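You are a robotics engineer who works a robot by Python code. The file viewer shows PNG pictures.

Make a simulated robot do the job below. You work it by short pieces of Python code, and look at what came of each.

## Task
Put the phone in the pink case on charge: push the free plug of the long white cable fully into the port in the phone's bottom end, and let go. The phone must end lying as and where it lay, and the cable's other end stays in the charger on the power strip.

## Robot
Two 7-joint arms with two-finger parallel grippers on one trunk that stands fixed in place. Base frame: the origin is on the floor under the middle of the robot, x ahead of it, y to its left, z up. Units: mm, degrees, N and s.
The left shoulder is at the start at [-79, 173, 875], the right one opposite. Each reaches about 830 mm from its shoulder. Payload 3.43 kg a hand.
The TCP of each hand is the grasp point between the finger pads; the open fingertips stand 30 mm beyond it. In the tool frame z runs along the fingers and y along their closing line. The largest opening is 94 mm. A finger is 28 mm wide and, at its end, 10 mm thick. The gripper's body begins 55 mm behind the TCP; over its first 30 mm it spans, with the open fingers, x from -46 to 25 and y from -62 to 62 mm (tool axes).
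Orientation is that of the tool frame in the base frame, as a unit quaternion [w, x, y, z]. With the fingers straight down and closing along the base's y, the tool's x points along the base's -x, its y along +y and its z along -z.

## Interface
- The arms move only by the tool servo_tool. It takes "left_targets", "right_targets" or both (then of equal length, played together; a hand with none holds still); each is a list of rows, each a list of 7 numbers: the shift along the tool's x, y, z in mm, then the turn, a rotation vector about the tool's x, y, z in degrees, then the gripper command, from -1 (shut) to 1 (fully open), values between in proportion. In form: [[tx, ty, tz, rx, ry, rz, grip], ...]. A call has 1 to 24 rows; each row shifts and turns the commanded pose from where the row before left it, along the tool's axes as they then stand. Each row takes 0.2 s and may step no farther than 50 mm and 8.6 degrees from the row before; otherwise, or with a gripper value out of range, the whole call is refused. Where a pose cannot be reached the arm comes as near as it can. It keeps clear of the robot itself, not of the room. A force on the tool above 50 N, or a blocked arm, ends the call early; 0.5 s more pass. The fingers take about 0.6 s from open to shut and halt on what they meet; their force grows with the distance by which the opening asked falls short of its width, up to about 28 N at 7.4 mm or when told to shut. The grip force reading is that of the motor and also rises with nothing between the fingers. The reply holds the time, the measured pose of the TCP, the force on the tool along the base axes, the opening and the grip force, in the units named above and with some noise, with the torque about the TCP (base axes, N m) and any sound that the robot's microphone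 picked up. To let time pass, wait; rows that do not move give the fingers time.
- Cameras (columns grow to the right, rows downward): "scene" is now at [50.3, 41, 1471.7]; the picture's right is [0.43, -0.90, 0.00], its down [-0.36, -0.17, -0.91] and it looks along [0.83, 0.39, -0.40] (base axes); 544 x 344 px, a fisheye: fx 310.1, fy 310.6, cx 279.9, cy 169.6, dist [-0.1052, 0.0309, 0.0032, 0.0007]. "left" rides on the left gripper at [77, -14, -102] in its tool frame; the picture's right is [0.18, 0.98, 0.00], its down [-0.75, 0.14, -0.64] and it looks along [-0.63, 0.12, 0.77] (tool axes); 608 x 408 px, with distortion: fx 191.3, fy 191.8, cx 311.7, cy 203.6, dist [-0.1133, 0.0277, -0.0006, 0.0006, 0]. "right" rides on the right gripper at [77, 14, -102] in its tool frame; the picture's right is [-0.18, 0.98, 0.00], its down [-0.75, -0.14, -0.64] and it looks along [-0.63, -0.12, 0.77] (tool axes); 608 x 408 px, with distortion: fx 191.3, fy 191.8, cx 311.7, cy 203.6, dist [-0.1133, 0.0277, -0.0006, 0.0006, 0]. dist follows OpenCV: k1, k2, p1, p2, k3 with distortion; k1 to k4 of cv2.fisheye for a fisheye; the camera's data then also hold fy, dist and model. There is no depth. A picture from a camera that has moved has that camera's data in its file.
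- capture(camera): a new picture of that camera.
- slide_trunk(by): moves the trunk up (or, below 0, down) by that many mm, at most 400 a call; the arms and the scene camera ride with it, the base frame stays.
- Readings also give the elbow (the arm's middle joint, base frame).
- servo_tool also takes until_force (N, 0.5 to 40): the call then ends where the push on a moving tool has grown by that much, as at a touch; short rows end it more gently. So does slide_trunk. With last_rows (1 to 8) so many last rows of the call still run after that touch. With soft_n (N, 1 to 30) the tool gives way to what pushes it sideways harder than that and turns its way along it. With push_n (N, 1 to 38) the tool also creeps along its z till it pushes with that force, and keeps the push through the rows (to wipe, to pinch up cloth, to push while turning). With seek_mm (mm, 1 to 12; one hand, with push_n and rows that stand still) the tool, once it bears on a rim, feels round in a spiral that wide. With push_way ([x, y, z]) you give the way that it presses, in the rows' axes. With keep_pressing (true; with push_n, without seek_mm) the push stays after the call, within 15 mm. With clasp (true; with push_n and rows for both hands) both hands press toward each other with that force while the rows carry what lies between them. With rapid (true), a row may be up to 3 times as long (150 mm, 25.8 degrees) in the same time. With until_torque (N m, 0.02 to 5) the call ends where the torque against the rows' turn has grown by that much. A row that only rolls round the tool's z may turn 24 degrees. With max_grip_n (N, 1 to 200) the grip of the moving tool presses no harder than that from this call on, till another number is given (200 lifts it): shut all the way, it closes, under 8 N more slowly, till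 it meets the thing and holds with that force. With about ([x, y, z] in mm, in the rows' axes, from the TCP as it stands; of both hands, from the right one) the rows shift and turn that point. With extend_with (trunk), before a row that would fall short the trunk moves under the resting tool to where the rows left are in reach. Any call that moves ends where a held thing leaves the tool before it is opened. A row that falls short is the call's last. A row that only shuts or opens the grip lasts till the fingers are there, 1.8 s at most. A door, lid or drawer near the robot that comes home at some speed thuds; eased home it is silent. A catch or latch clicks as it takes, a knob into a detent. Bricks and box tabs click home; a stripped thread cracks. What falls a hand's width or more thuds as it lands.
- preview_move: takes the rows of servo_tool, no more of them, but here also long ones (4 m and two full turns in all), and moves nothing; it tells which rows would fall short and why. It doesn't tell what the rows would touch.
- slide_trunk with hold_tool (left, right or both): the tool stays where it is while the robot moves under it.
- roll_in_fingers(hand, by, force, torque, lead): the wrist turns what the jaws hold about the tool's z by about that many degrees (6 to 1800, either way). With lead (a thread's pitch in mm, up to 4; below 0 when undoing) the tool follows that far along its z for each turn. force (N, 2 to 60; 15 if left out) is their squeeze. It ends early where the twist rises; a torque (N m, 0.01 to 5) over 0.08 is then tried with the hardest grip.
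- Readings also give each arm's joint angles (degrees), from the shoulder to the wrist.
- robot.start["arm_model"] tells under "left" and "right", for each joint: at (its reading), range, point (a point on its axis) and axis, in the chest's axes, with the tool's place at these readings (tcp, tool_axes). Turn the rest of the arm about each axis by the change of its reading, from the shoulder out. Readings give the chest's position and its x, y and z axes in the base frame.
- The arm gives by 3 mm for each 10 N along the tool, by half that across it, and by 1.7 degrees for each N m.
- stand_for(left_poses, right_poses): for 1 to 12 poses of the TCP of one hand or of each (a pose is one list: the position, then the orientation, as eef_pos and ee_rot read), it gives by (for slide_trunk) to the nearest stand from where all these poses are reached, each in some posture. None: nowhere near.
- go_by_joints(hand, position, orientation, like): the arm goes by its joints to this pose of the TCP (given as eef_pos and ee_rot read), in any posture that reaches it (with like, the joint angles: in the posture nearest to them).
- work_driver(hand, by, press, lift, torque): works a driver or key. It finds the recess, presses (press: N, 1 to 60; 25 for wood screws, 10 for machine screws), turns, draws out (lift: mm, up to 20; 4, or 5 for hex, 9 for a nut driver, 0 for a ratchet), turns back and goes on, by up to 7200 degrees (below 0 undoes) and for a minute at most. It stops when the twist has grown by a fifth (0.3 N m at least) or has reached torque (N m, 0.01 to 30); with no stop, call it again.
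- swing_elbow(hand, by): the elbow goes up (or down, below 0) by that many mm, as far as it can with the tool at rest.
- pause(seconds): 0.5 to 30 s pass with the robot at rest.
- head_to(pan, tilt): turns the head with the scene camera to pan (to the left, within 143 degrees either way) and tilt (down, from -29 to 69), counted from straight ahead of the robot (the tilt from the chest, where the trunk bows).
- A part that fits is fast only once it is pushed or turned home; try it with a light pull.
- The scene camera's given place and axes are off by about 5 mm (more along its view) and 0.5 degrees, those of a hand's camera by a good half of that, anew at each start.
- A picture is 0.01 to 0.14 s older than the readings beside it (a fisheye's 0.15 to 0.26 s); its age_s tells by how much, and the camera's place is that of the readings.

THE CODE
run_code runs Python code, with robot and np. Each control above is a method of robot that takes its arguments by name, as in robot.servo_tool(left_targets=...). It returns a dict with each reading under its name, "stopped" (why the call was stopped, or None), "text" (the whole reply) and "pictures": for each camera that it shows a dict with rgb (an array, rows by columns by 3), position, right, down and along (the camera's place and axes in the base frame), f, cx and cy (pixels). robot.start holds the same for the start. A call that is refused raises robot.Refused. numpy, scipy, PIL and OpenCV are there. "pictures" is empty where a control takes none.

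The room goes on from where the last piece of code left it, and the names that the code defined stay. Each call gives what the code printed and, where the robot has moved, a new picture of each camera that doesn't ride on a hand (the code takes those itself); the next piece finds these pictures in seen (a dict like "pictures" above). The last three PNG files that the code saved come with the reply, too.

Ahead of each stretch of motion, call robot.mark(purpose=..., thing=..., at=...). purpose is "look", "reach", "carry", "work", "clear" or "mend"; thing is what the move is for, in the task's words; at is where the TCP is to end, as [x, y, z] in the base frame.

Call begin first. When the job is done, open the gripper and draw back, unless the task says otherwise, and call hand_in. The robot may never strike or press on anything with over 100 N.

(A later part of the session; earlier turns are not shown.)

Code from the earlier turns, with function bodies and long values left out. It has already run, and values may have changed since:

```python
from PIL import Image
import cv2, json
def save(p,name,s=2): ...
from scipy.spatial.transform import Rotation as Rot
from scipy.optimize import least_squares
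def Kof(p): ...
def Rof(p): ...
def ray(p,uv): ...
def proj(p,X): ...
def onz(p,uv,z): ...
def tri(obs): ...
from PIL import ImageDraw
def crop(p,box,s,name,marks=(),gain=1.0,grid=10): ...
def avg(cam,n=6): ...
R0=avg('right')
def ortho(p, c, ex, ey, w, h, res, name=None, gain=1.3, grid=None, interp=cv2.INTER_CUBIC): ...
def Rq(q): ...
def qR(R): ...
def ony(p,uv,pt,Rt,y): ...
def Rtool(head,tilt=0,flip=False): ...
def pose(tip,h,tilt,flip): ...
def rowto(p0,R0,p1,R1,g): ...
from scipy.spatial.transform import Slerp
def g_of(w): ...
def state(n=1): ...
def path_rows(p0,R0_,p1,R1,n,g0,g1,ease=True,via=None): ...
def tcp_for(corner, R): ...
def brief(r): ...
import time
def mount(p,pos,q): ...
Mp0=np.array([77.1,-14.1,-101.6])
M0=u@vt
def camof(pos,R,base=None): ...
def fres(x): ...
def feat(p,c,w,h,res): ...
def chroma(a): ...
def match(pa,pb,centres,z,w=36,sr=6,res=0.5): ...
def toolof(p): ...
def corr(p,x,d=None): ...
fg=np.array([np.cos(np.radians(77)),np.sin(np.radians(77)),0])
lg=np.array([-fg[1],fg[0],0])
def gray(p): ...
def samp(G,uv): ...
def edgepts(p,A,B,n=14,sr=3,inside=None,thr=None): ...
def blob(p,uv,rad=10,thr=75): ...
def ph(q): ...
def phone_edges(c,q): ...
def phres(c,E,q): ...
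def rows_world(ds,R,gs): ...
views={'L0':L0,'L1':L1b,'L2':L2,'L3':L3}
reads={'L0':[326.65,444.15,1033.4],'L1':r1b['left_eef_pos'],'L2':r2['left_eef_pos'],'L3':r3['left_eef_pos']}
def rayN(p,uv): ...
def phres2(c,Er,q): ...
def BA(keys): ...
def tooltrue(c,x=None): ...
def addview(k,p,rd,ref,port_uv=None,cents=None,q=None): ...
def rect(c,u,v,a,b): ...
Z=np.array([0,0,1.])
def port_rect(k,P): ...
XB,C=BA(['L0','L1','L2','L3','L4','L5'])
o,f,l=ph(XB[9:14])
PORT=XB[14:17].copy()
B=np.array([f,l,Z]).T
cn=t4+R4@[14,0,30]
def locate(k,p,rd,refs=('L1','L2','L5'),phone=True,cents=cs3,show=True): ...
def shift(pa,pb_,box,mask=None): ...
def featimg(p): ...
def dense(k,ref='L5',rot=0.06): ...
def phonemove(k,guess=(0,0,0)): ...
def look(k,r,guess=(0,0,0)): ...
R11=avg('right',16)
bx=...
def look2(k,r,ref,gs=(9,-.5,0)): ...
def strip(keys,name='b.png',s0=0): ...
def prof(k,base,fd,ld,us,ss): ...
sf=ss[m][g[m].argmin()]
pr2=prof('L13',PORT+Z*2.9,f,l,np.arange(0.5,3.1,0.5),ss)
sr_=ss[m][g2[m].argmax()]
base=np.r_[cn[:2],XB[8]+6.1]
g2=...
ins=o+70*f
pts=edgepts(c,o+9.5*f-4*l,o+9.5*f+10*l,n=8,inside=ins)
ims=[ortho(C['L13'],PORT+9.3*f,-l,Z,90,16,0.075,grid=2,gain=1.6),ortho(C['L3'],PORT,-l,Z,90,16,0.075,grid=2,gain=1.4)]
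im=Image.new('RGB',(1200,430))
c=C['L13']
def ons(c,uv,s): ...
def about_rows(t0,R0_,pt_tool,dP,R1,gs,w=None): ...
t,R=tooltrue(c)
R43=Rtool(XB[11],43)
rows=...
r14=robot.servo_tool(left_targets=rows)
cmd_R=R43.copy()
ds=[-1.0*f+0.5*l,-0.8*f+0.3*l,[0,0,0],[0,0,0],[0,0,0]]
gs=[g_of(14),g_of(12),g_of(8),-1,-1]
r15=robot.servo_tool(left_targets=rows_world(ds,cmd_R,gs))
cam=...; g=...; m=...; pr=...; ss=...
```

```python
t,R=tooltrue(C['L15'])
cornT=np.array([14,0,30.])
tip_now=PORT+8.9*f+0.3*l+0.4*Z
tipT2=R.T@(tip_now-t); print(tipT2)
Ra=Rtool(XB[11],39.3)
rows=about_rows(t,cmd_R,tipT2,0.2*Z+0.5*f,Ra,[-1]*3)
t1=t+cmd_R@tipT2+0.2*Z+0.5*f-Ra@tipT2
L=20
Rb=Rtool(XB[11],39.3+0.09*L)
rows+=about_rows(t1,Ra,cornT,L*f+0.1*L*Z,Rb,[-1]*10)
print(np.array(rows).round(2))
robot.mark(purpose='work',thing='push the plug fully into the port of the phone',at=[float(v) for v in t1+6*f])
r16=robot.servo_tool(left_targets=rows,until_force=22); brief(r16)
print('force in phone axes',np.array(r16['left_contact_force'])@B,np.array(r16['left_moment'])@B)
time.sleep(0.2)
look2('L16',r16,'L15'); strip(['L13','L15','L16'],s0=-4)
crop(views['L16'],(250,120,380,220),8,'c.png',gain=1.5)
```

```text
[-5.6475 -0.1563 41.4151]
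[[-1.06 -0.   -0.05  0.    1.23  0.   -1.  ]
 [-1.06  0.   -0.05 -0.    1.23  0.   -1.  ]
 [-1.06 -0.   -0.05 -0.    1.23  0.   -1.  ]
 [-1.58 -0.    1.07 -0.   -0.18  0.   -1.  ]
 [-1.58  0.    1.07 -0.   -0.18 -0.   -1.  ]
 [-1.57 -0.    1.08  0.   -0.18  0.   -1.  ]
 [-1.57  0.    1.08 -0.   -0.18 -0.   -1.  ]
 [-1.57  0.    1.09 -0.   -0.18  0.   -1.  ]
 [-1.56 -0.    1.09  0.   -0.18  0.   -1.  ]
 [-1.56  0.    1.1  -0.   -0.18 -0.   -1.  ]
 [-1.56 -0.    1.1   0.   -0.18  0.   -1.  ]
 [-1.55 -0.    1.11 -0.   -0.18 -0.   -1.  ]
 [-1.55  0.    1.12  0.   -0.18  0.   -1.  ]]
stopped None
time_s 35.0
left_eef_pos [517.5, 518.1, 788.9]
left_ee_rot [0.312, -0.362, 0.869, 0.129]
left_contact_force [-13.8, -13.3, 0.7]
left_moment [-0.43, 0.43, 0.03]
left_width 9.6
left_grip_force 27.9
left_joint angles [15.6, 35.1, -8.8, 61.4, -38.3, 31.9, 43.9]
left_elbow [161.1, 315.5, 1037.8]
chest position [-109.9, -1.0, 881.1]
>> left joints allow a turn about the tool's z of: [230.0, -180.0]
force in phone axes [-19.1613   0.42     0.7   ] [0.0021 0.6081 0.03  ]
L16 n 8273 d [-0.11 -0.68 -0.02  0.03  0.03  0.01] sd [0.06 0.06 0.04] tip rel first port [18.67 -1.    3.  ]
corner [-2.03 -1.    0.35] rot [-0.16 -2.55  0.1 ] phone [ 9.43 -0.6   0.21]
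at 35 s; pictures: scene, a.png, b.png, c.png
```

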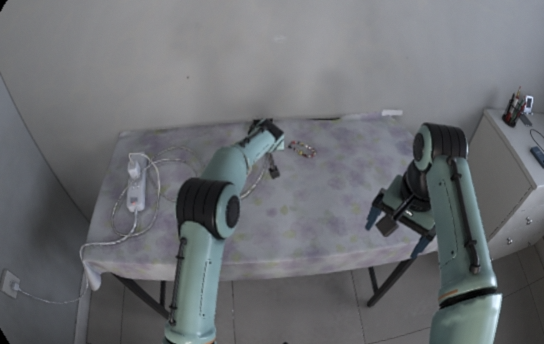

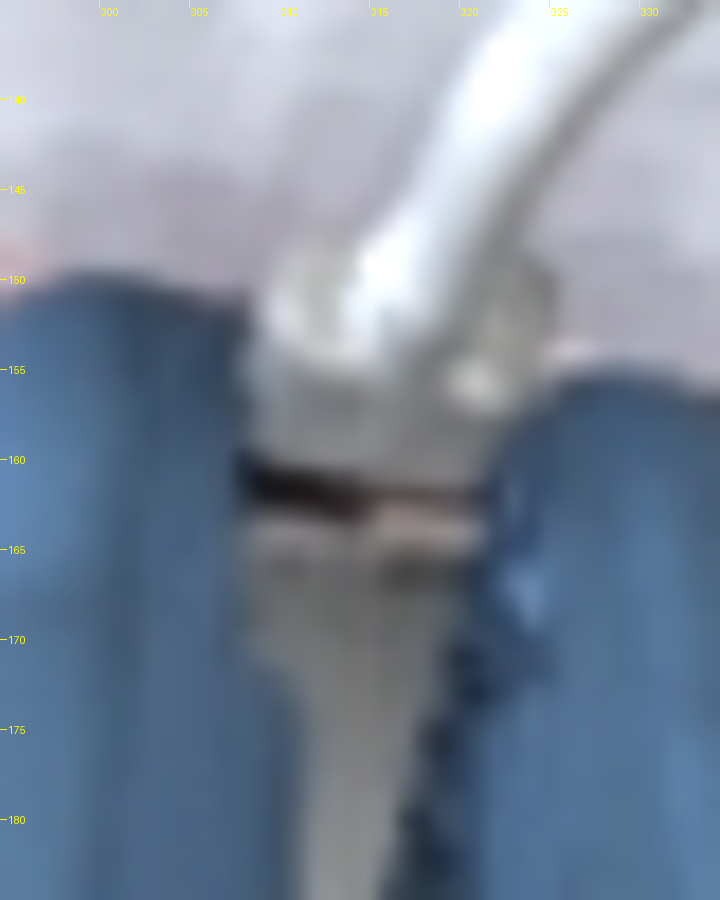

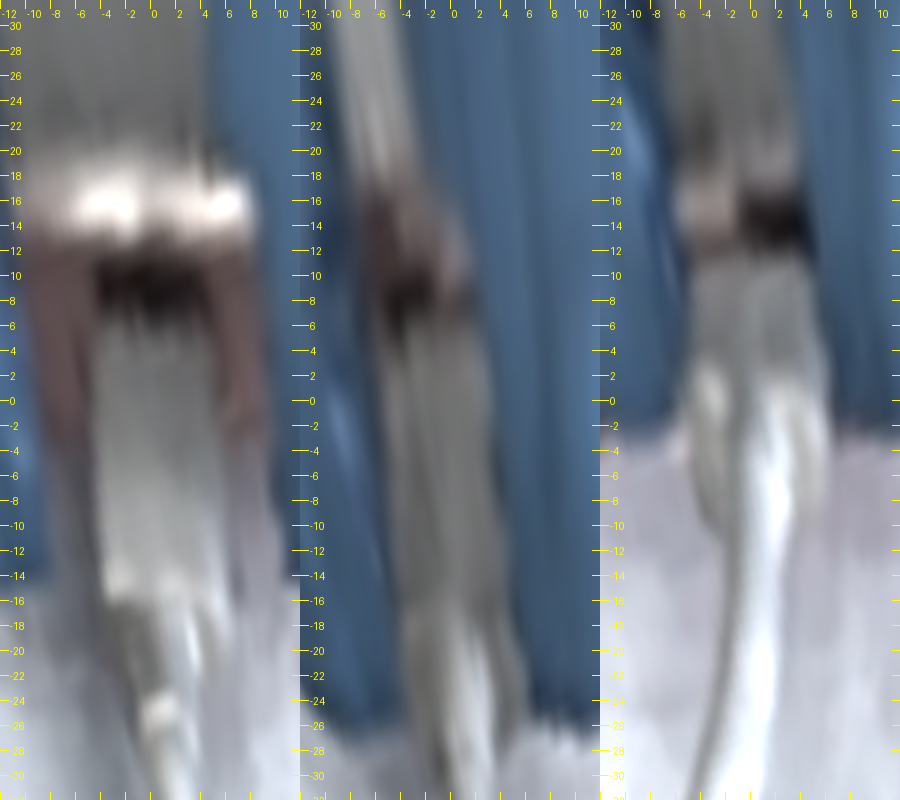

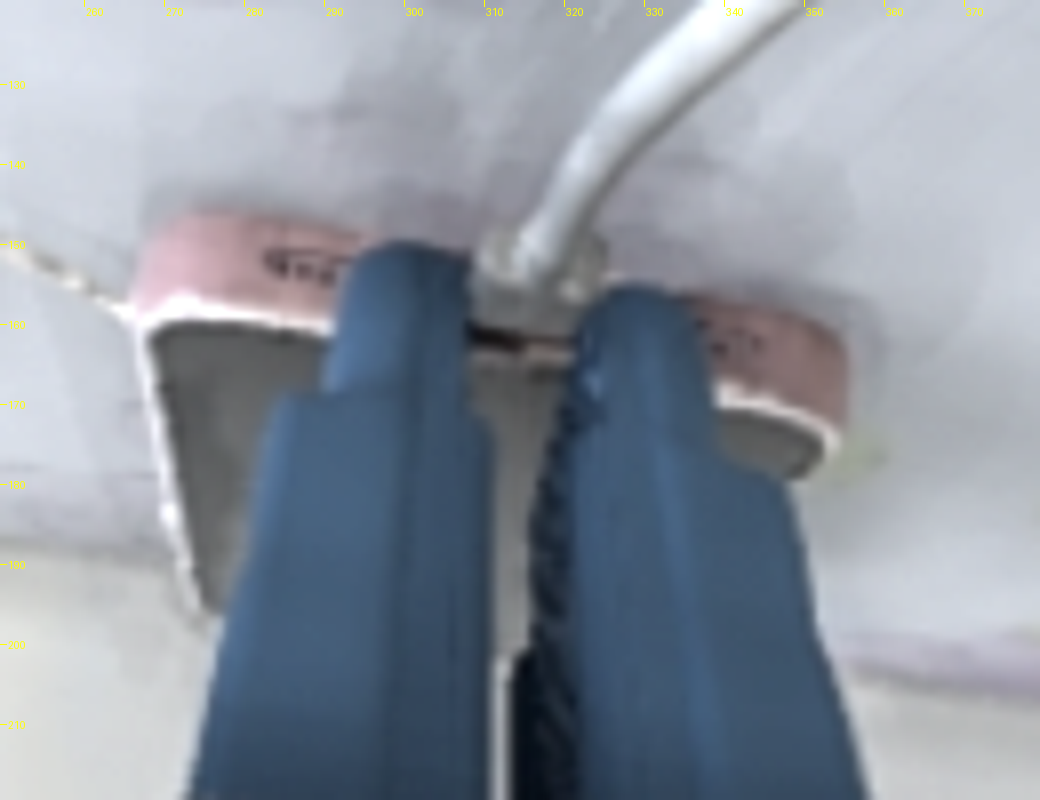

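```python
for i in range(2):
    rp=robot.pause(seconds=0.7); print(rp['time_s'],np.array(rp['left_contact_force'])@B,np.array(rp['left_moment'])@B,rp['left_eef_pos'],rp['left_width'],rp['left_grip_force'])
look2('L17',rp,'L10'); look2('L17',rp,'L16'); strip(['L15','L16','L17'],s0=-4)
R17=avg('right',16)
im=Image.new('RGB',(1440,900))
for i,p in enumerate([R11,R17]):
    crop(p,(520,125,580,200),12,'c.png',gain=1.6); im.paste(Image.open('c.png'),(720*i,0))
im.save('c.png')
print({k:shift(R0,R17,b) for k,b in bx.items()})
```

```text
35.7 [-18.7375   0.2771   0.4   ] [0.0092 0.601  0.    ] [517.5, 518.2, 788.9] 9.5 27.4
36.4 [-18.8764   0.9847   0.8   ] [0.0373 0.5726 0.05  ] [517.5, 518.2, 788.9] 9.5 28.2
L17 n 10918 d [ 0.12 -0.48  0.06  0.06  0.04  0.04] sd [0.05 0.04 0.03] tip rel first port [19.05 -0.94  2.98]
corner [-1.64 -0.95  0.32] rot [-0.15 -2.57  0.12] phone [ 8.91 -0.48  0.18]
L17 n 17033 d [ 0.07 -0.49  0.11  0.02  0.03  0.02] sd [0.03 0.03 0.02] tip rel first port [19.   -0.94  3.02]
corner [-1.7  -0.94  0.37] rot [-0.18 -2.55  0.1 ] phone [ 9.02 -0.5   0.16]
{'beads': array([0.34, 0.08]), 'leaf': array([-0.03,  0.59]), 'leaf2': array([-0.15,  0.3 ]), 'nearcorner': array([0.78, 2.32]), 'farcorner': array([0.53, 1.77]), 'button': array([-0.23,  1.01])}
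at 36 s; pictures: scene, a.png, b.png, c.png
```

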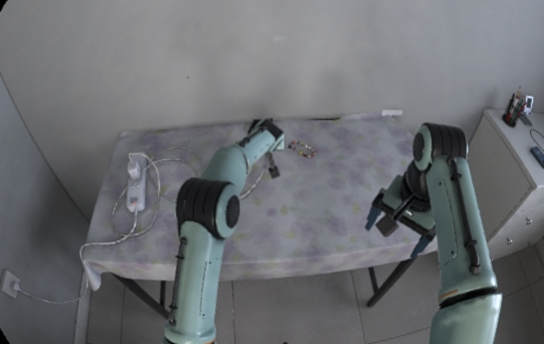

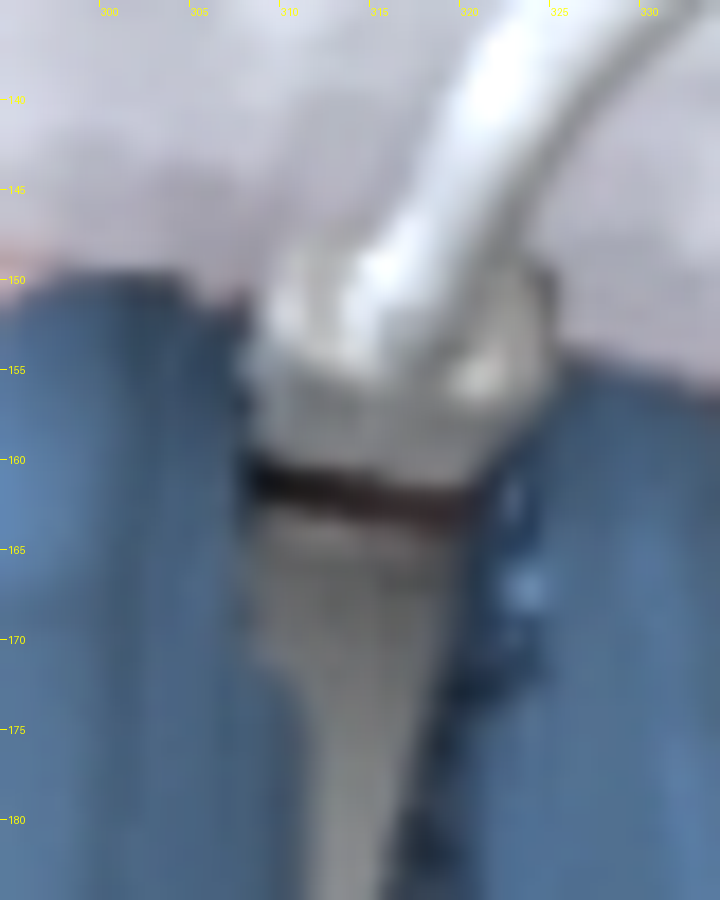

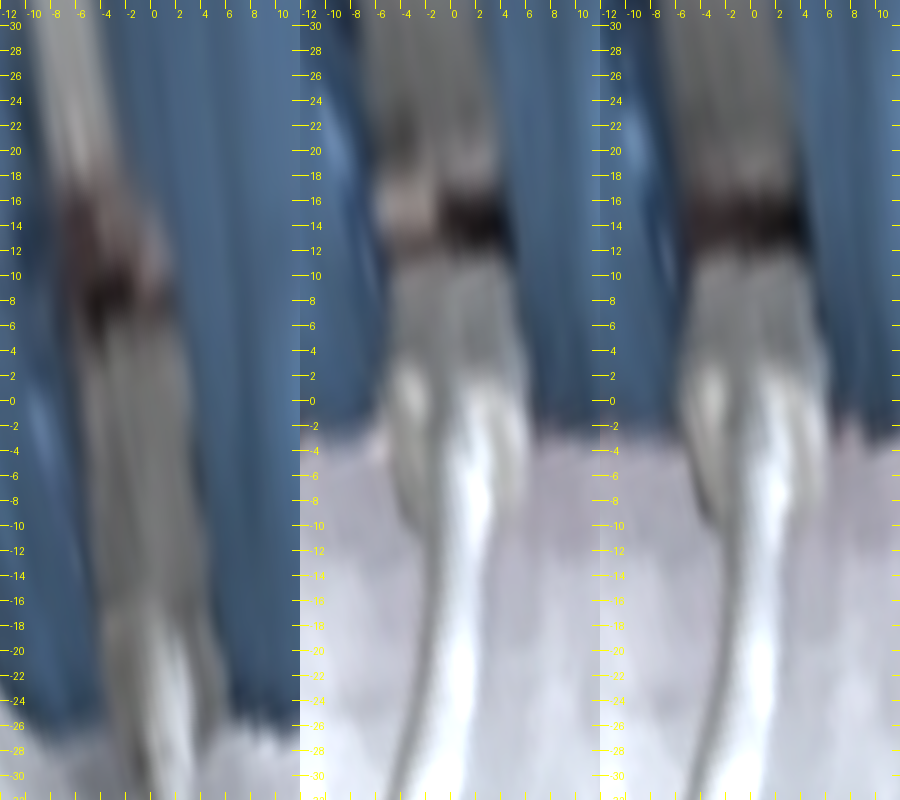

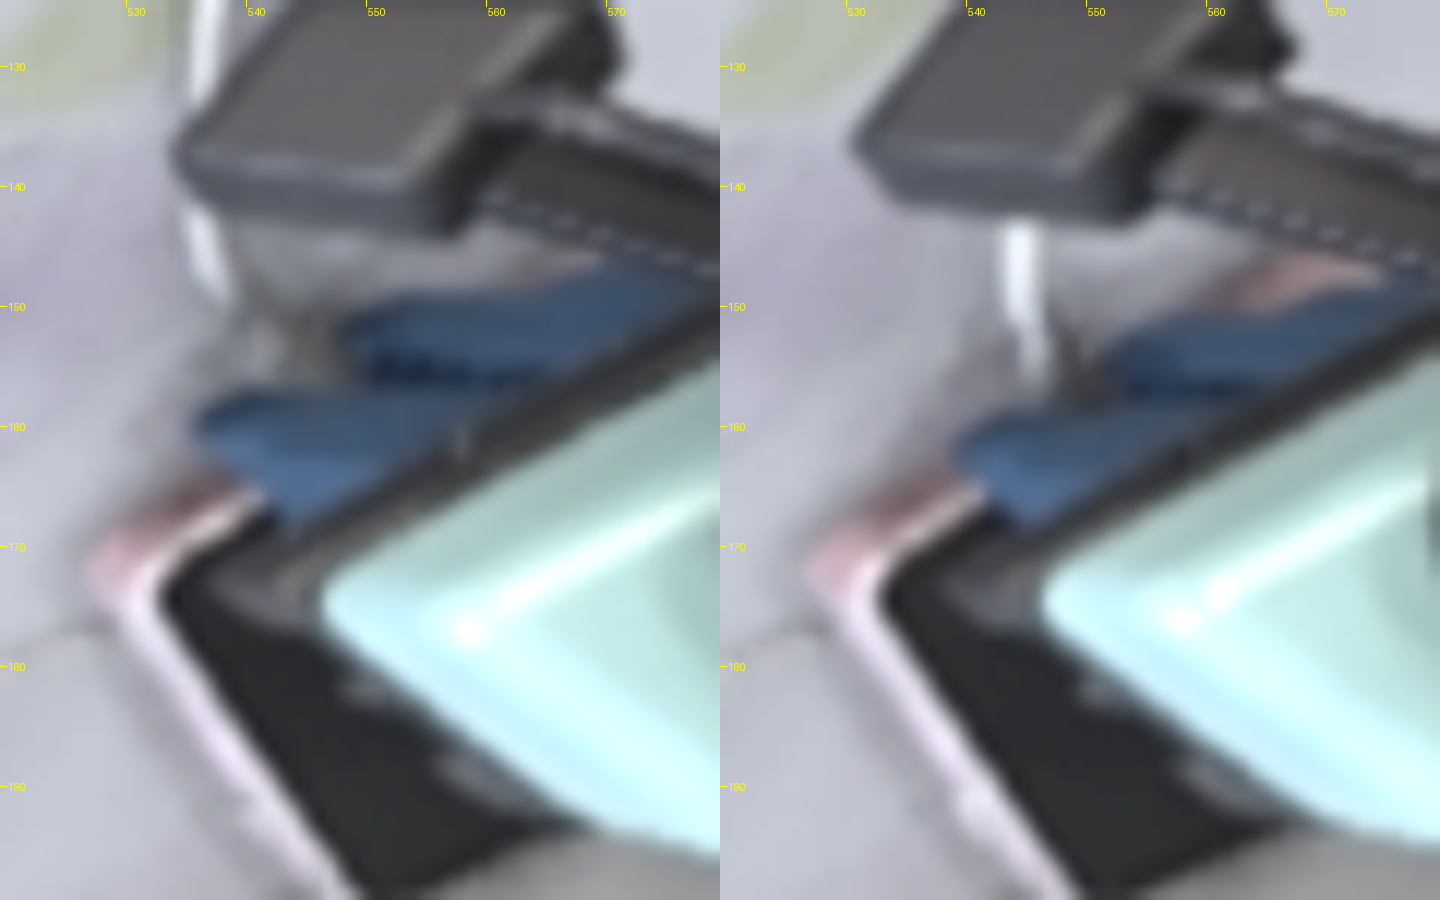

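```python
cmd_R=Rb.copy()
t,R=tooltrue(C['L17'])
robot.mark(purpose='mend',thing='plug that slipped in the fingers',at=[float(v) for v in t-12*f])
ds=[-3*f,-3.3*f,-3*f,[0,0,0],[0,0,0],[0,0,0],-2*f,-4*f,-4*f,-2*f]
gs=[-1,-1,-1,g_of(6),g_of(13),g_of(19),g_of(22),g_of(22),g_of(22),g_of(22)]
r18=robot.servo_tool(left_targets=rows_world(ds,cmd_R,gs)); brief(r18)
print('force in phone axes',np.array(r18['left_contact_force'])@B,np.array(r18['left_moment'])@B)
time.sleep(0.5)
look2('L18',r18,'L10'); strip(['L13','L14','L17','L18'],s0=-4)
crop(views['L18'],(250,120,380,220),8,'c.png',gain=1.5)
```

```text
stopped None
time_s 39.1
left_eef_pos [507.0, 508.8, 788.3]
left_ee_rot [0.325, -0.361, 0.864, 0.132]
left_contact_force [0.0, -0.3, 0.3]
left_moment [0.01, -0.05, -0.01]
left_width 22.1
left_grip_force 0.1
left_joint angles [11.8, 32.0, -13.3, 69.0, -42.2, 27.1, 50.0]
left_elbow [156.9, 306.0, 1055.1]
chest position [-108.4, 0.0, 880.6]
>> left joints allow a turn about the tool's z of: [230.0, -190.0]
force in phone axes [-0.2129 -0.2114  0.3   ] [-0.0284 -0.0423 -0.01  ]
L18 n 17544 d [ 0.82  0.36 -0.44 -0.03 -0.05  0.07] sd [0.03 0.03 0.03] tip rel first port [ 6.92 -0.86  3.37]
corner [-13.71  -0.82   0.18] rot [-0.39 -4.02 -0.03] phone [11.27  0.63 -3.24]
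at 39 s; pictures: scene, a.png, b.png, c.png
```

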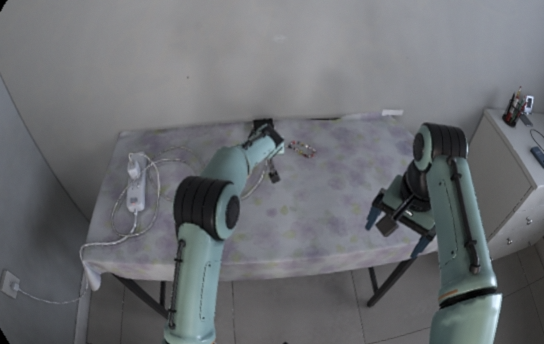

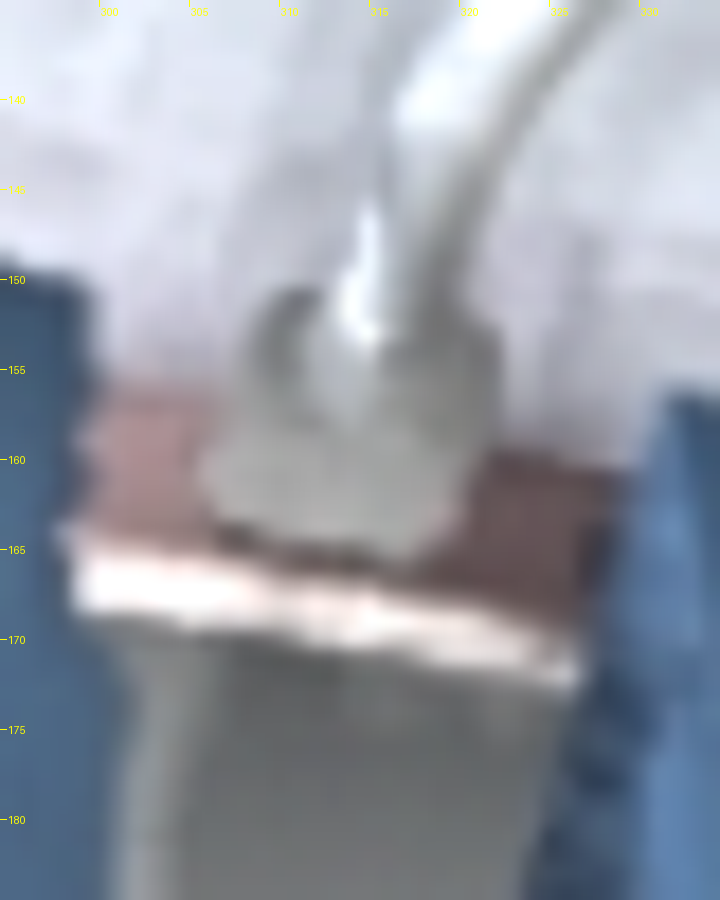

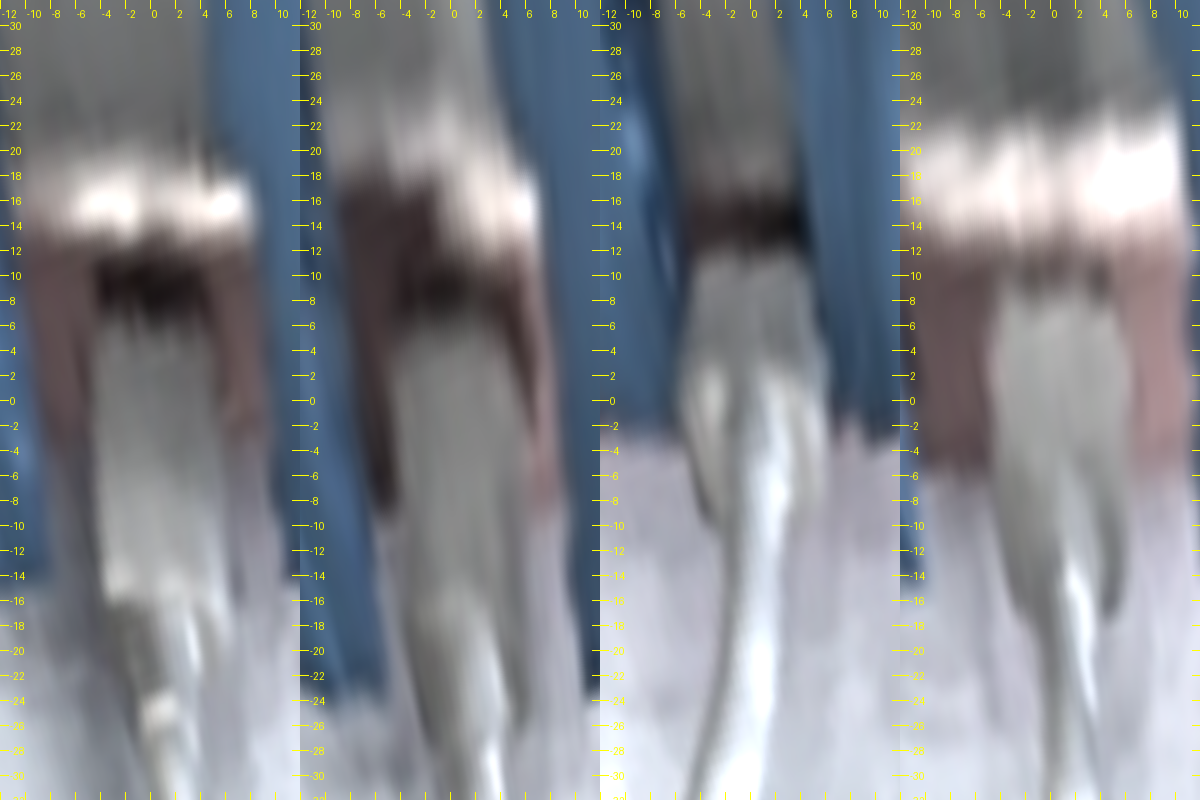

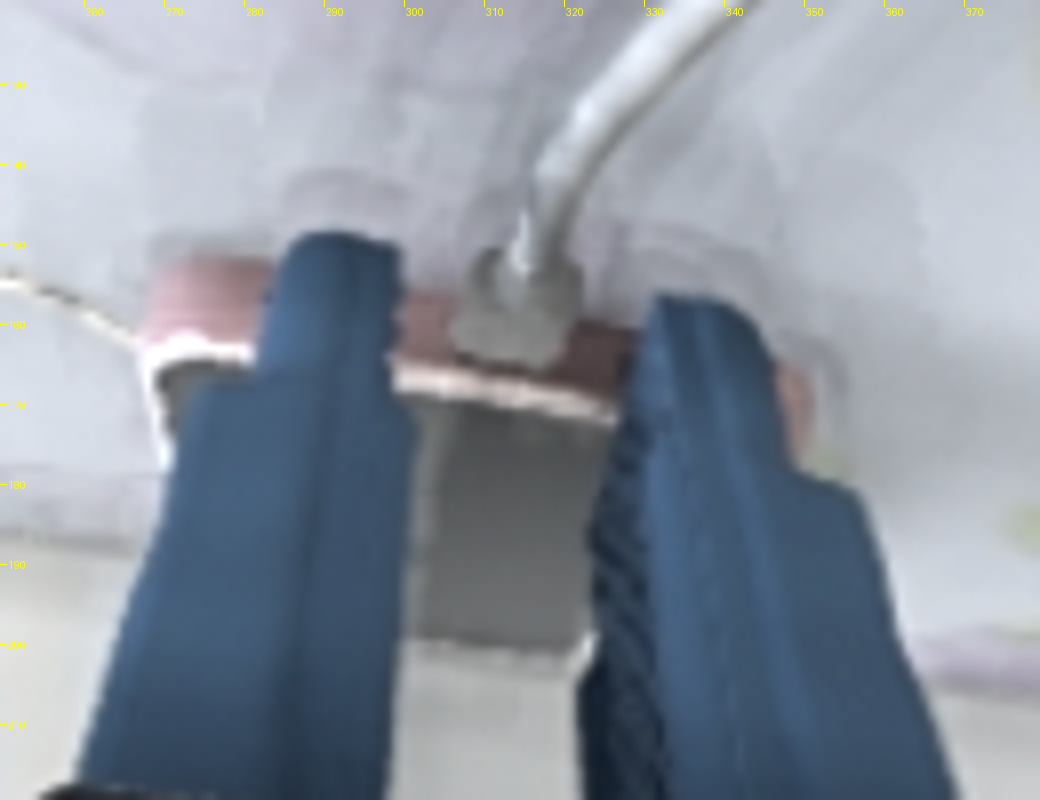

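```python
Mx=Mp0+XB[:3]; Mr=M0@Rot.from_rotvec(XB[3:6],degrees=True).as_matrix()
def camfor(t,R): return camof(t+R@Mx,R@Mr)
t0,R0_=tooltrue(C['L18'])
for (s_,la,z_,hd,ti) in [(55,-25,14,0,43),(60,55,14,0,43),(66,55,14,0,45),(50,-5,14,-30,45),(45,-10,14,-40,45),(40,-25,14,-55,45),(40,20,14,30,45),(25,25,14,45,45)]:
    R=Rtool(XB[11]+hd,ti); t=tcp_for(PORT+s_*f+la*l+z_*Z,R); c=camfor(t,R)
    P=PORT+8*f; uv=proj(c,P)[0]
    pv=robot.preview_move(left_targets=[rowto(t0,cmd_R,t,R,g_of(22))])['text']
    print((s_,la,z_,hd,ti),'cam',((c['position']-P)@B).round(0),'uv',uv.round(0),'px/mm f,z',np.linalg.norm(proj(c,P+f)-uv).round(2),np.linalg.norm(proj(c,P+Z)-uv).round(2),pv[:60])
```

```text
(55, -25, 14, 0, 43) cam [-83. -39.  68.] uv [381. 103.] px/mm f,z 1.45 1.67 every row is in reach
(60, 55, 14, 0, 43) cam [-78.  41.  68.] uv [220.  62.] px/mm f,z 1.87 1.88 every row is in reach
(66, 55, 14, 0, 45) cam [-73.  41.  63.] uv [214.  54.] px/mm f,z 2.09 2.08 every row is in reach
(50, -5, 14, -30, 45) cam [-79.  48.  63.] uv [300.  97.] px/mm f,z 1.42 1.69 every row is in reach
(45, -10, 14, -40, 45) cam [-73.  64.  63.] uv [300. 102.] px/mm f,z 1.47 1.64 every row is in reach
(40, -25, 14, -55, 45) cam [-55.  75.  63.] uv [309.  99.] px/mm f,z 1.68 1.69 left hand would fall short: row 1 (row 1: the arm is stretch
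(40, 20, 14, 30, 45) cam [-75. -58.  63.] uv [328. 104.] px/mm f,z 1.43 1.66 left hand would fall short: row 1 (row 1: the arm is stretch
(25, 25, 14, 45, 45) cam [-66. -78.  63.] uv [317. 111.] px/mm f,z 1.45 1.57 left hand would fall short: row 1 (row 1: the arm is stretch
at 39 s; pictures: scene
```

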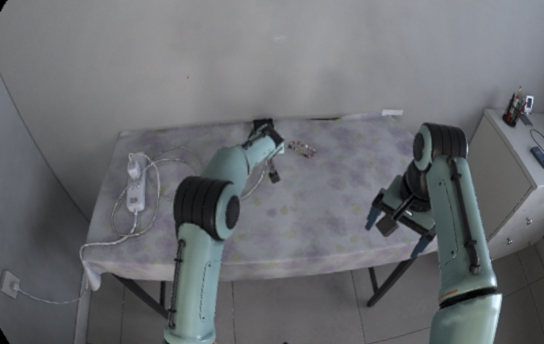

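```python
def spline_rows(t0,R0_,R1,pts,n,g0,g1,pt_tool=cornT,kt=None):
    P=[t0+R0_@pt_tool]+list(pts)
    if kt is None:
        d=np.r_[0,np.cumsum(np.sqrt(np.linalg.norm(np.diff(P,axis=0),axis=1)))]; kt=d/d[-1]
    from scipy.interpolate import PchipInterpolator
    sp=PchipInterpolator(kt,(np.array(P)-PORT)@B); sl=Slerp([0,1],Rot.from_matrix([R0_,R1])); rows=[];pp=t0;RR=R0_
    for i in range(1,n+1):
        u=i/n; s=0.6*u+0.4*(3*u*u-2*u**3); R=sl(min(s,1)).as_matrix(); q=sp(s); p=PORT+B@q-R@pt_tool
        print(q.round(1),end=' ')
        rows.append(rowto(pp,RR,p,R,float(g0+(g1-g0)*s)));pp=p;RR=R
    print(); return rows,pp
W=lambda s_,la,z_: PORT+s_*f+la*l+z_*Z
R45=Rtool(XB[11],45)
rows,pe=spline_rows(t0,cmd_R,R45,[W(-12,0,13),W(25,35,17),W(66,70,13)],9,g_of(22),g_of(22))
print(robot.preview_move(left_targets=rows)['text'])
robot.mark(purpose='look',thing='plug at the port of the phone',at=[float(v) for v in pe])
r19=robot.servo_tool(left_targets=rows); brief(r19); cmd_R=R45.copy()
time.sleep(0.5)
p=avg('left',24); views['L19']=p; reads['L19']=np.array(r19['left_eef_pos'])
save(p,'a.png'); uv=proj(corr(p,XB),W(0,0,0))[0]; print(uv)
x,y=int(uv[0]),int(uv[1])
crop(p,(x-50,max(y-45,0),x+50,y+45),11,'b.png',gain=1.5)
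```

```text
[-13.3  -0.5   6.8] [-12.2  -0.1  12.6] [-6.7  4.6 14.8] [ 6.7 17.7 16.3] [22.2 32.5 17. ] [35.1 43.9 16.8] [47.1 54.3 15.8] [57.7 63.2 14.4] [66. 70. 13.] 
every row is in reach
stopped None
time_s 41.3
left_eef_pos [511.7, 615.0, 799.9]
left_ee_rot [0.351, -0.355, 0.854, 0.145]
left_contact_force [-0.6, 0.1, 0.4]
left_moment [-0.02, 0.03, 0.02]
left_width 22.1
left_grip_force 0.0
left_joint angles [28.7, 41.0, -1.3, 45.6, -30.8, 31.3, 28.1]
left_elbow [157.7, 355.0, 995.5]
chest position [-108.3, 0.0, 880.6]
>> left joints allow a turn about the tool's z of: [210.0, -180.0]
[160.7467  32.9009]
at 41 s; pictures: scene, a.png, b.png
```

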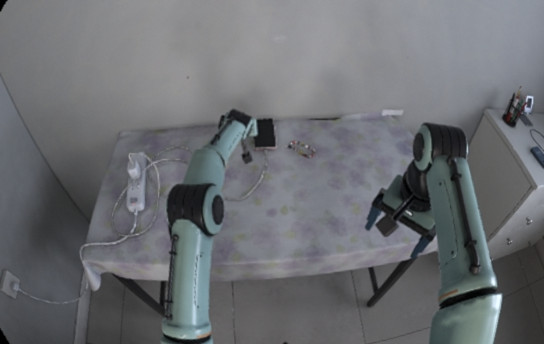

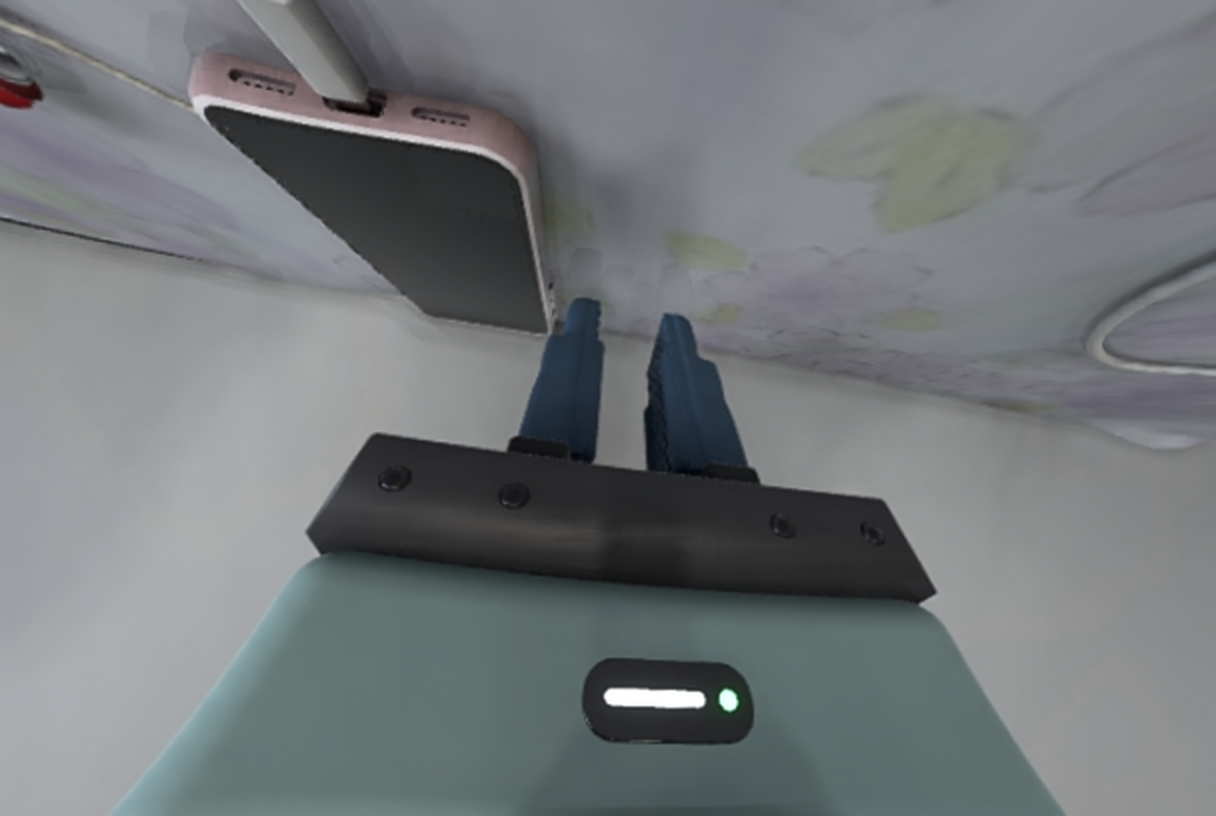

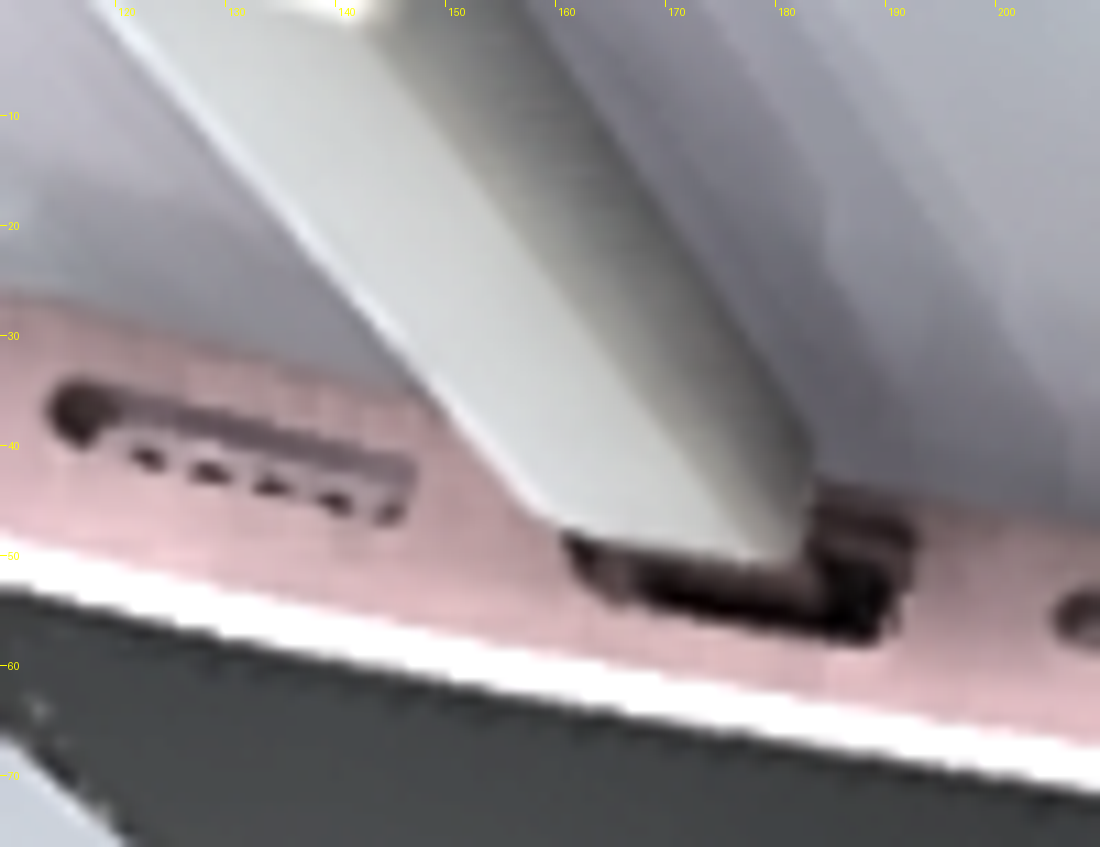

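```python
c19=corr(views['L19'],XB); obs=[]
for a in ['L1','L5','L10']:
    for o_ in match(C[a],c19,[(420,590),(440,610),(497,620),(460,650),(470,690),(500,670),(430,660),(400,650),(530,590),(450,720),(410,700)],XB[8],w=30,sr=5):
        ok=o_[3]>0.96 and all(12<u[1]<200 and 10<u[0]<598 for u in o_[1:3])
        if ok: obs.append((onz(C[a],o_[1],XB[8]),o_[2])); print(a,o_[0],o_[2].round(),round(float(o_[3]),3),o_[4][:2])
Pw=np.array([a for a,b in obs]);uvs=np.array([b for a,b in obs])
def qq(m):
    q=XB[9:14].copy(); P=PORT+m[0]*f+m[1]*l; Rz=Rot.from_euler('z',m[2],degrees=True).as_matrix()
    q[:2]=(P+Rz@(o-PORT))[:2]; q[2]+=m[2]; return q
x=np.r_[np.zeros(6),8,0,0]
for it in range(2):
    Ek=phone_edges(corr(views['L19'],XB,x[:6]),qq(x[6:]))
    def res(x):
        c=corr(views['L19'],XB,x[:6]); return np.r_[((proj(c,Pw)-uvs)/0.5).ravel(),phres(c,Ek,qq(x[6:]))/0.4,x[:3]/0.8,x[3:6]/0.08]
    s=least_squares(res,x,loss='soft_l1'); x=s.x
print(x,np.sqrt(np.diag(np.linalg.inv(s.jac.T@s.jac))),np.std(s.fun))
C['L19']=corr(views['L19'],XB,x[:6]); M19=x[6:]
c=C['L19']; print((c['position']-PORT)@B)
ims=[ortho(c,W(M19[0],M19[1],0),-l,Z,60,20,0.05,grid=2,gain=1.8),ortho(C['L3'],PORT,-l,Z,60,20,0.05,grid=2,gain=1.6)]
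im=Image.new('RGB',(1200,800))
for i,a in enumerate(ims): im.paste(a,(0,400*i))
im.save('a.png')
ims=[ortho(c,W(0,0,z_),-l,f,24,44,0.05,grid=2,gain=1.8) for z_ in (2.9,1.2)]
im=Image.new('RGB',(960,880))
for i,a in enumerate(ims): im.paste(a,(480*i,0))
im.save('b.png')
crop(views['L19'],(150,35,200,65),24,'c.png',gain=3.0,grid=5)
```

```text
L1 (440, 610) [445.  88.] 0.994 [-0.5173 -0.9569]
L1 (497, 620) [345. 121.] 0.992 [-1.5004 -1.5434]
L1 (460, 650) [415. 134.] 0.967 [-1.6498 -1.1071]
L1 (470, 690) [408. 156.] 0.967 [-0.6187 -3.3126]
L1 (450, 720) [436. 166.] 0.976 [-0.5403 -4.5419]
L5 (440, 610) [445.  88.] 0.988 [-0.4446 -1.0618]
L5 (497, 620) [345. 121.] 0.976 [-1.3191 -1.6944]
L10 (440, 610) [445.  88.] 0.993 [-0.4    -0.8863]
L10 (497, 620) [346. 121.] 0.985 [-1.4728 -1.131 ]
L10 (460, 650) [416. 133.] 0.962 [-2.453  -2.0356]
[ 0.48   -0.234   0.9296  0.0771  0.0252  0.012   9.1362  1.2135 -0.1318] [0.1165 0.3418 0.1807 0.0987 0.0716 0.076  0.2885 0.318  0.161 ] 0.8530209388752761
[-65.3246  57.1902  62.5198]
at 41 s; pictures: a.png, b.png, c.png
```

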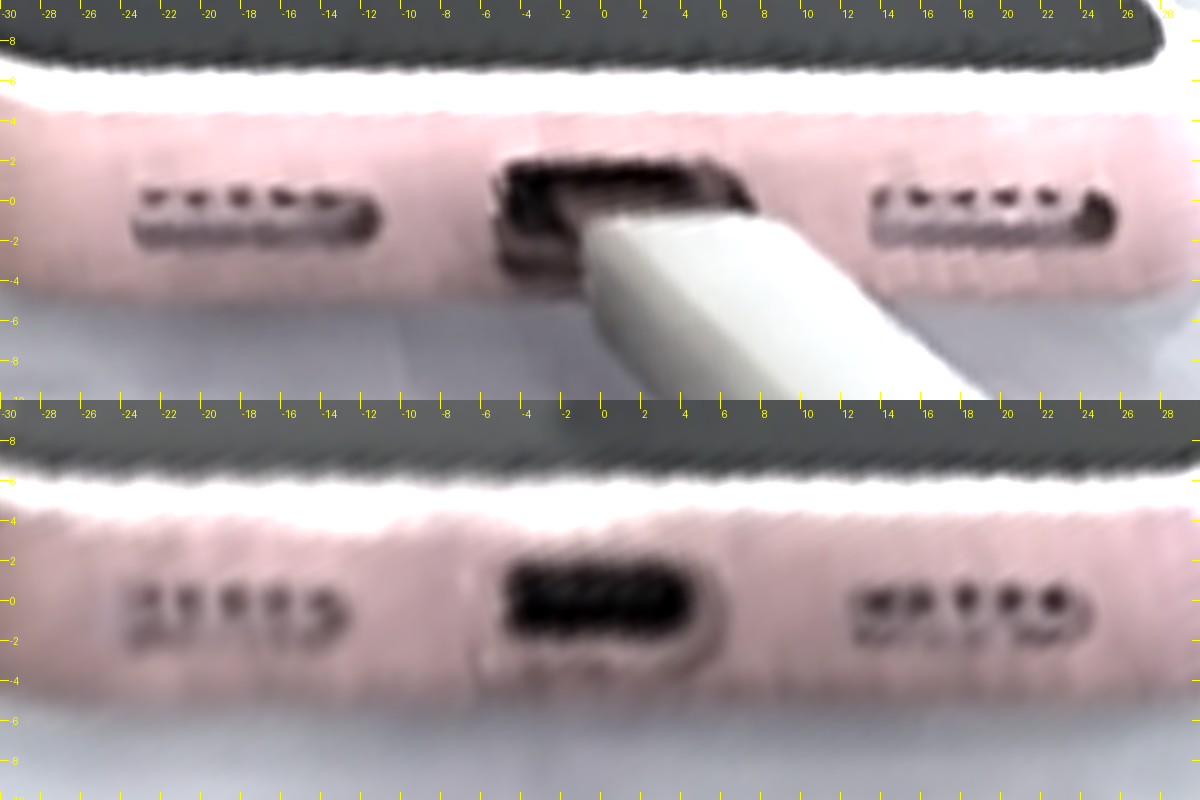

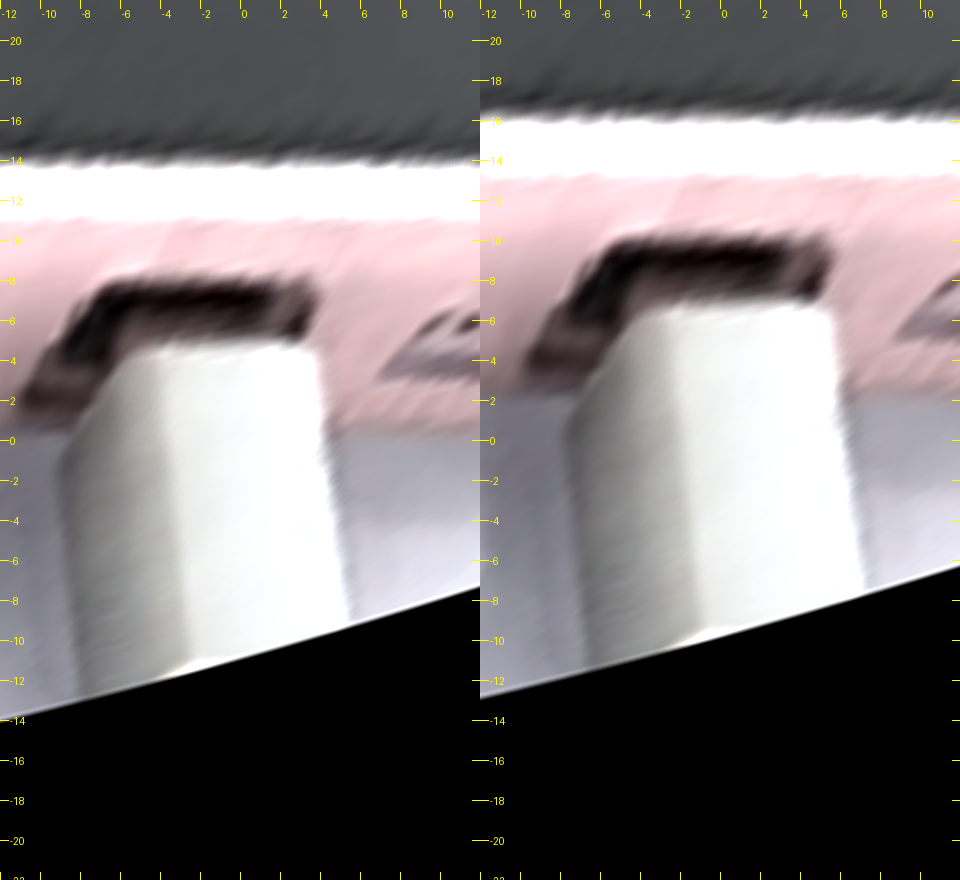

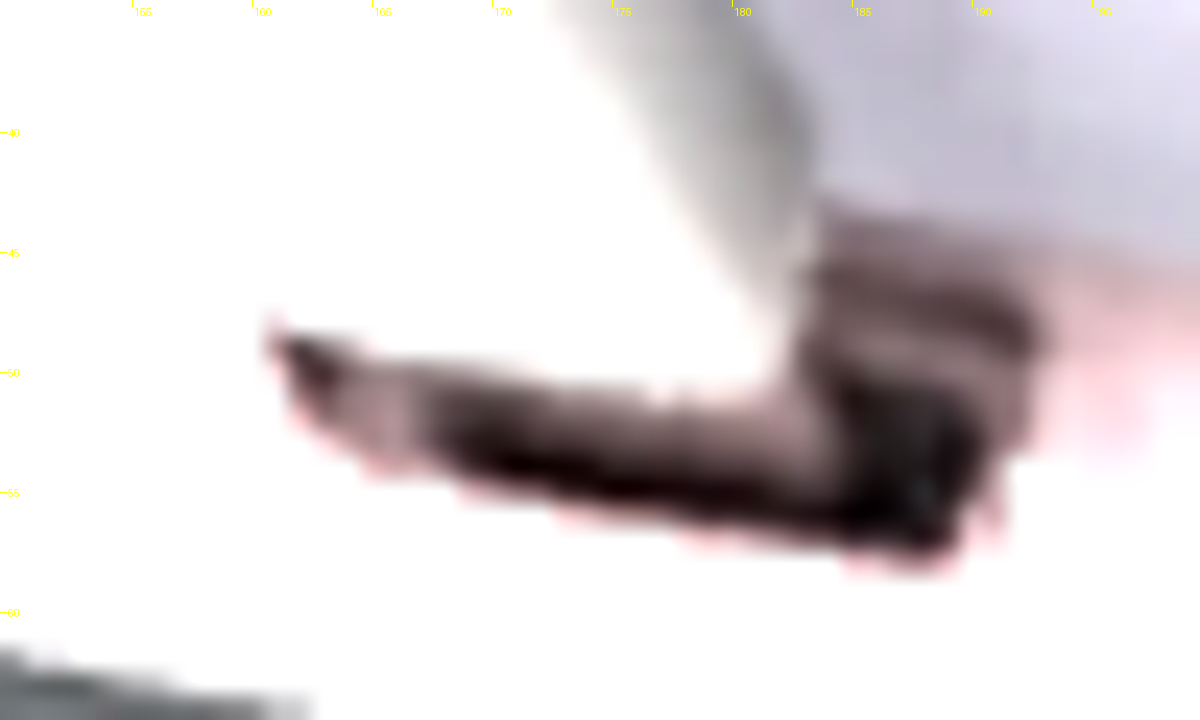

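```python
def plugpts(x,P0,Wd=10.8,H=6.0,Lb=18.0,Lm=6.8):
    # x: depth past port plane, lateral, z, nose-down pitch, yaw, roll
    R=B@Rot.from_euler('zyx',[x[4],x[3],x[5]],degrees=True).as_matrix(); tip=P0+B@np.array(x[:3])
    a=np.radians(np.arange(0,360,5)); r=H/2
    ring=np.c_[np.zeros(len(a)),r*np.cos(a)+np.sign(np.cos(a+1e-9))*(Wd/2-r),r*np.sin(a)]
    return tip+(ring+[-Lm,0,0])@R.T, tip+(ring+[-Lm-Lb,0,0])@R.T, tip,R
def draw(k,x,P0,box,s,name,gain=1.6,**kw):
    fr,re,tip,R=plugpts(x,P0,**kw); c=C[k]
    crop(views[k],box,s,name,gain=gain); im=Image.open(name); d=ImageDraw.Draw(im)
    T=lambda P:[tuple((u-box[:2]+.5)*s) for u in proj(c,P)]
    for ring in (fr,re): d.line(T(np.r_[ring,ring[:1]]),fill=(255,0,0))
    for i in (17,18,36,0,19): pass
    h=cv2.convexHull(np.array(T(np.r_[fr,re]),np.float32))[:,0]; d.line([tuple(u) for u in np.r_[h,h[:1]]],fill=(0,255,0))
    a=np.radians(np.arange(0,361,10)); d.line(T(tip+np.c_[np.full(len(a),-34.8),2.5*np.cos(a),2.5*np.sin(a)]@R.T),fill=(0,255,255))
    im.save(name)
sil={'L19':[(118.0,0.0),(128.5,12),(139.5,24.5),(150.5,37.5),(157,44.8),(158.5,0.0),(166,12),(174,24),(181,35),(183.3,41),(182.5,47.5),(179,50.8),(172,49.9),(165,48.8),(160.5,47.6)],
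     'L18':[(305.3,160.5),(307.4,155),(308.8,151.6),(311,150.3),(321,152.3),(322.4,155),(321.4,159.3),(319.3,163),(316.5,165.4),(312,164.5),(308,163.4)]}
P0s={'L19':W(M19[0],M19[1],0),'L18':W(8.6,-0.3,0)}
def silres(k,x,P0,**kw):
    fr,re,tip,R=plugpts(x,P0,**kw); h=cv2.convexHull(proj(C[k],np.r_[fr,re]).astype(np.float32))
    h=h[:,0].astype(float); U=proj(C[k],np.r_[fr,re]); from scipy.spatial import ConvexHull
    eq=ConvexHull(U).equations
    return np.array([(eq[:,:2]@u+eq[:,2]).max() for u in np.array(sil[k])])
def res(y):
    kw=dict(Wd=y[6],H=y[7],Lb=y[8])
    return np.r_[silres('L19',y[:6],P0s['L19'],**kw)/0.4,silres('L18',y[:6],P0s['L18']+y[9]*f+y[10]*l,**kw)/0.3,y[1]/.3,y[2]/.3,(y[6]-10.8)/.5,(y[7]-6)/.3,(y[8]-18)/.5,y[9]/.6,y[10]/.4,y[5]/3]
s=least_squares(res,[1.3,0,0,5,0,0,10.8,6,18,0,0]); y=s.x; print(y.round(2),np.sqrt(np.diag(np.linalg.inv(s.jac.T@s.jac))).round(2),s.fun.round(1))
kw=dict(Wd=y[6],H=y[7],Lb=y[8])
draw('L19',y[:6],P0s['L19'],np.array((105,0,205,75)),11,'a.png',**kw)
draw('L18',y[:6],P0s['L18']+y[9]*f+y[10]*l,np.array((295,135,335,178)),20,'b.png',**kw)
sil['L14']=[(306.7,163),(309,156),(310.5,151),(324,153.3),(324.2,157),(321.4,163),(319.5,167.3),(315,167.7),(310,167)]
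sil['L13']=[(306.8,163.5),(308,156),(308.9,149.5),(323.8,154),(321.8,160),(319.8,166),(317,167),(312,166.2),(308.5,165.3)]
def res2(x): return np.r_[silres('L13',x[:6],W(8.2+x[6],x[7],0),**kw)/.3,silres('L14',x[:6],W(8.2+x[6],x[7],0),**kw)/.3,x[1]/.3,x[2]/.3,x[5]/3,x[6]/.6,x[7]/.5]
s2=least_squares(res2,[1,0,0,-3,0,0,0,0]); print(s2.x.round(2),np.sqrt(np.diag(np.linalg.inv(s2.jac.T@s2.jac))).round(2))
draw('L14',s2.x[:6],W(8.2+s2.x[6],s2.x[7],0),np.array((295,135,335,178)),20,'c.png',**kw)
```

```text
[ 1.26 -0.33 -0.12  6.   -0.02 -1.45 11.09  6.18 17.04 -0.42 -0.3 ] [0.25 0.19 0.2  0.68 0.66 1.38 0.13 0.22 0.42 0.36 0.25] [ 0.6  0.4  0.   0.5  0.1  1.9  1.   1.1  0.5 -2.6 -1.2  1.5  0.3  0.4  0.1  0.2 -0.6 -0.2 -0.1 -0.8 -2.  -0.3  0.8  0.4 -1.5 -2.7 -1.1 -0.4  0.6
  0.6 -1.9 -0.7 -0.7 -0.5]
[ 2.36  0.1  -0.25 -5.21  1.57  0.09 -0.    0.27] [0.99 0.26 0.25 1.17 0.65 2.06 0.6  0.3 ]
at 41 s; pictures: a.png, b.png, c.png
```

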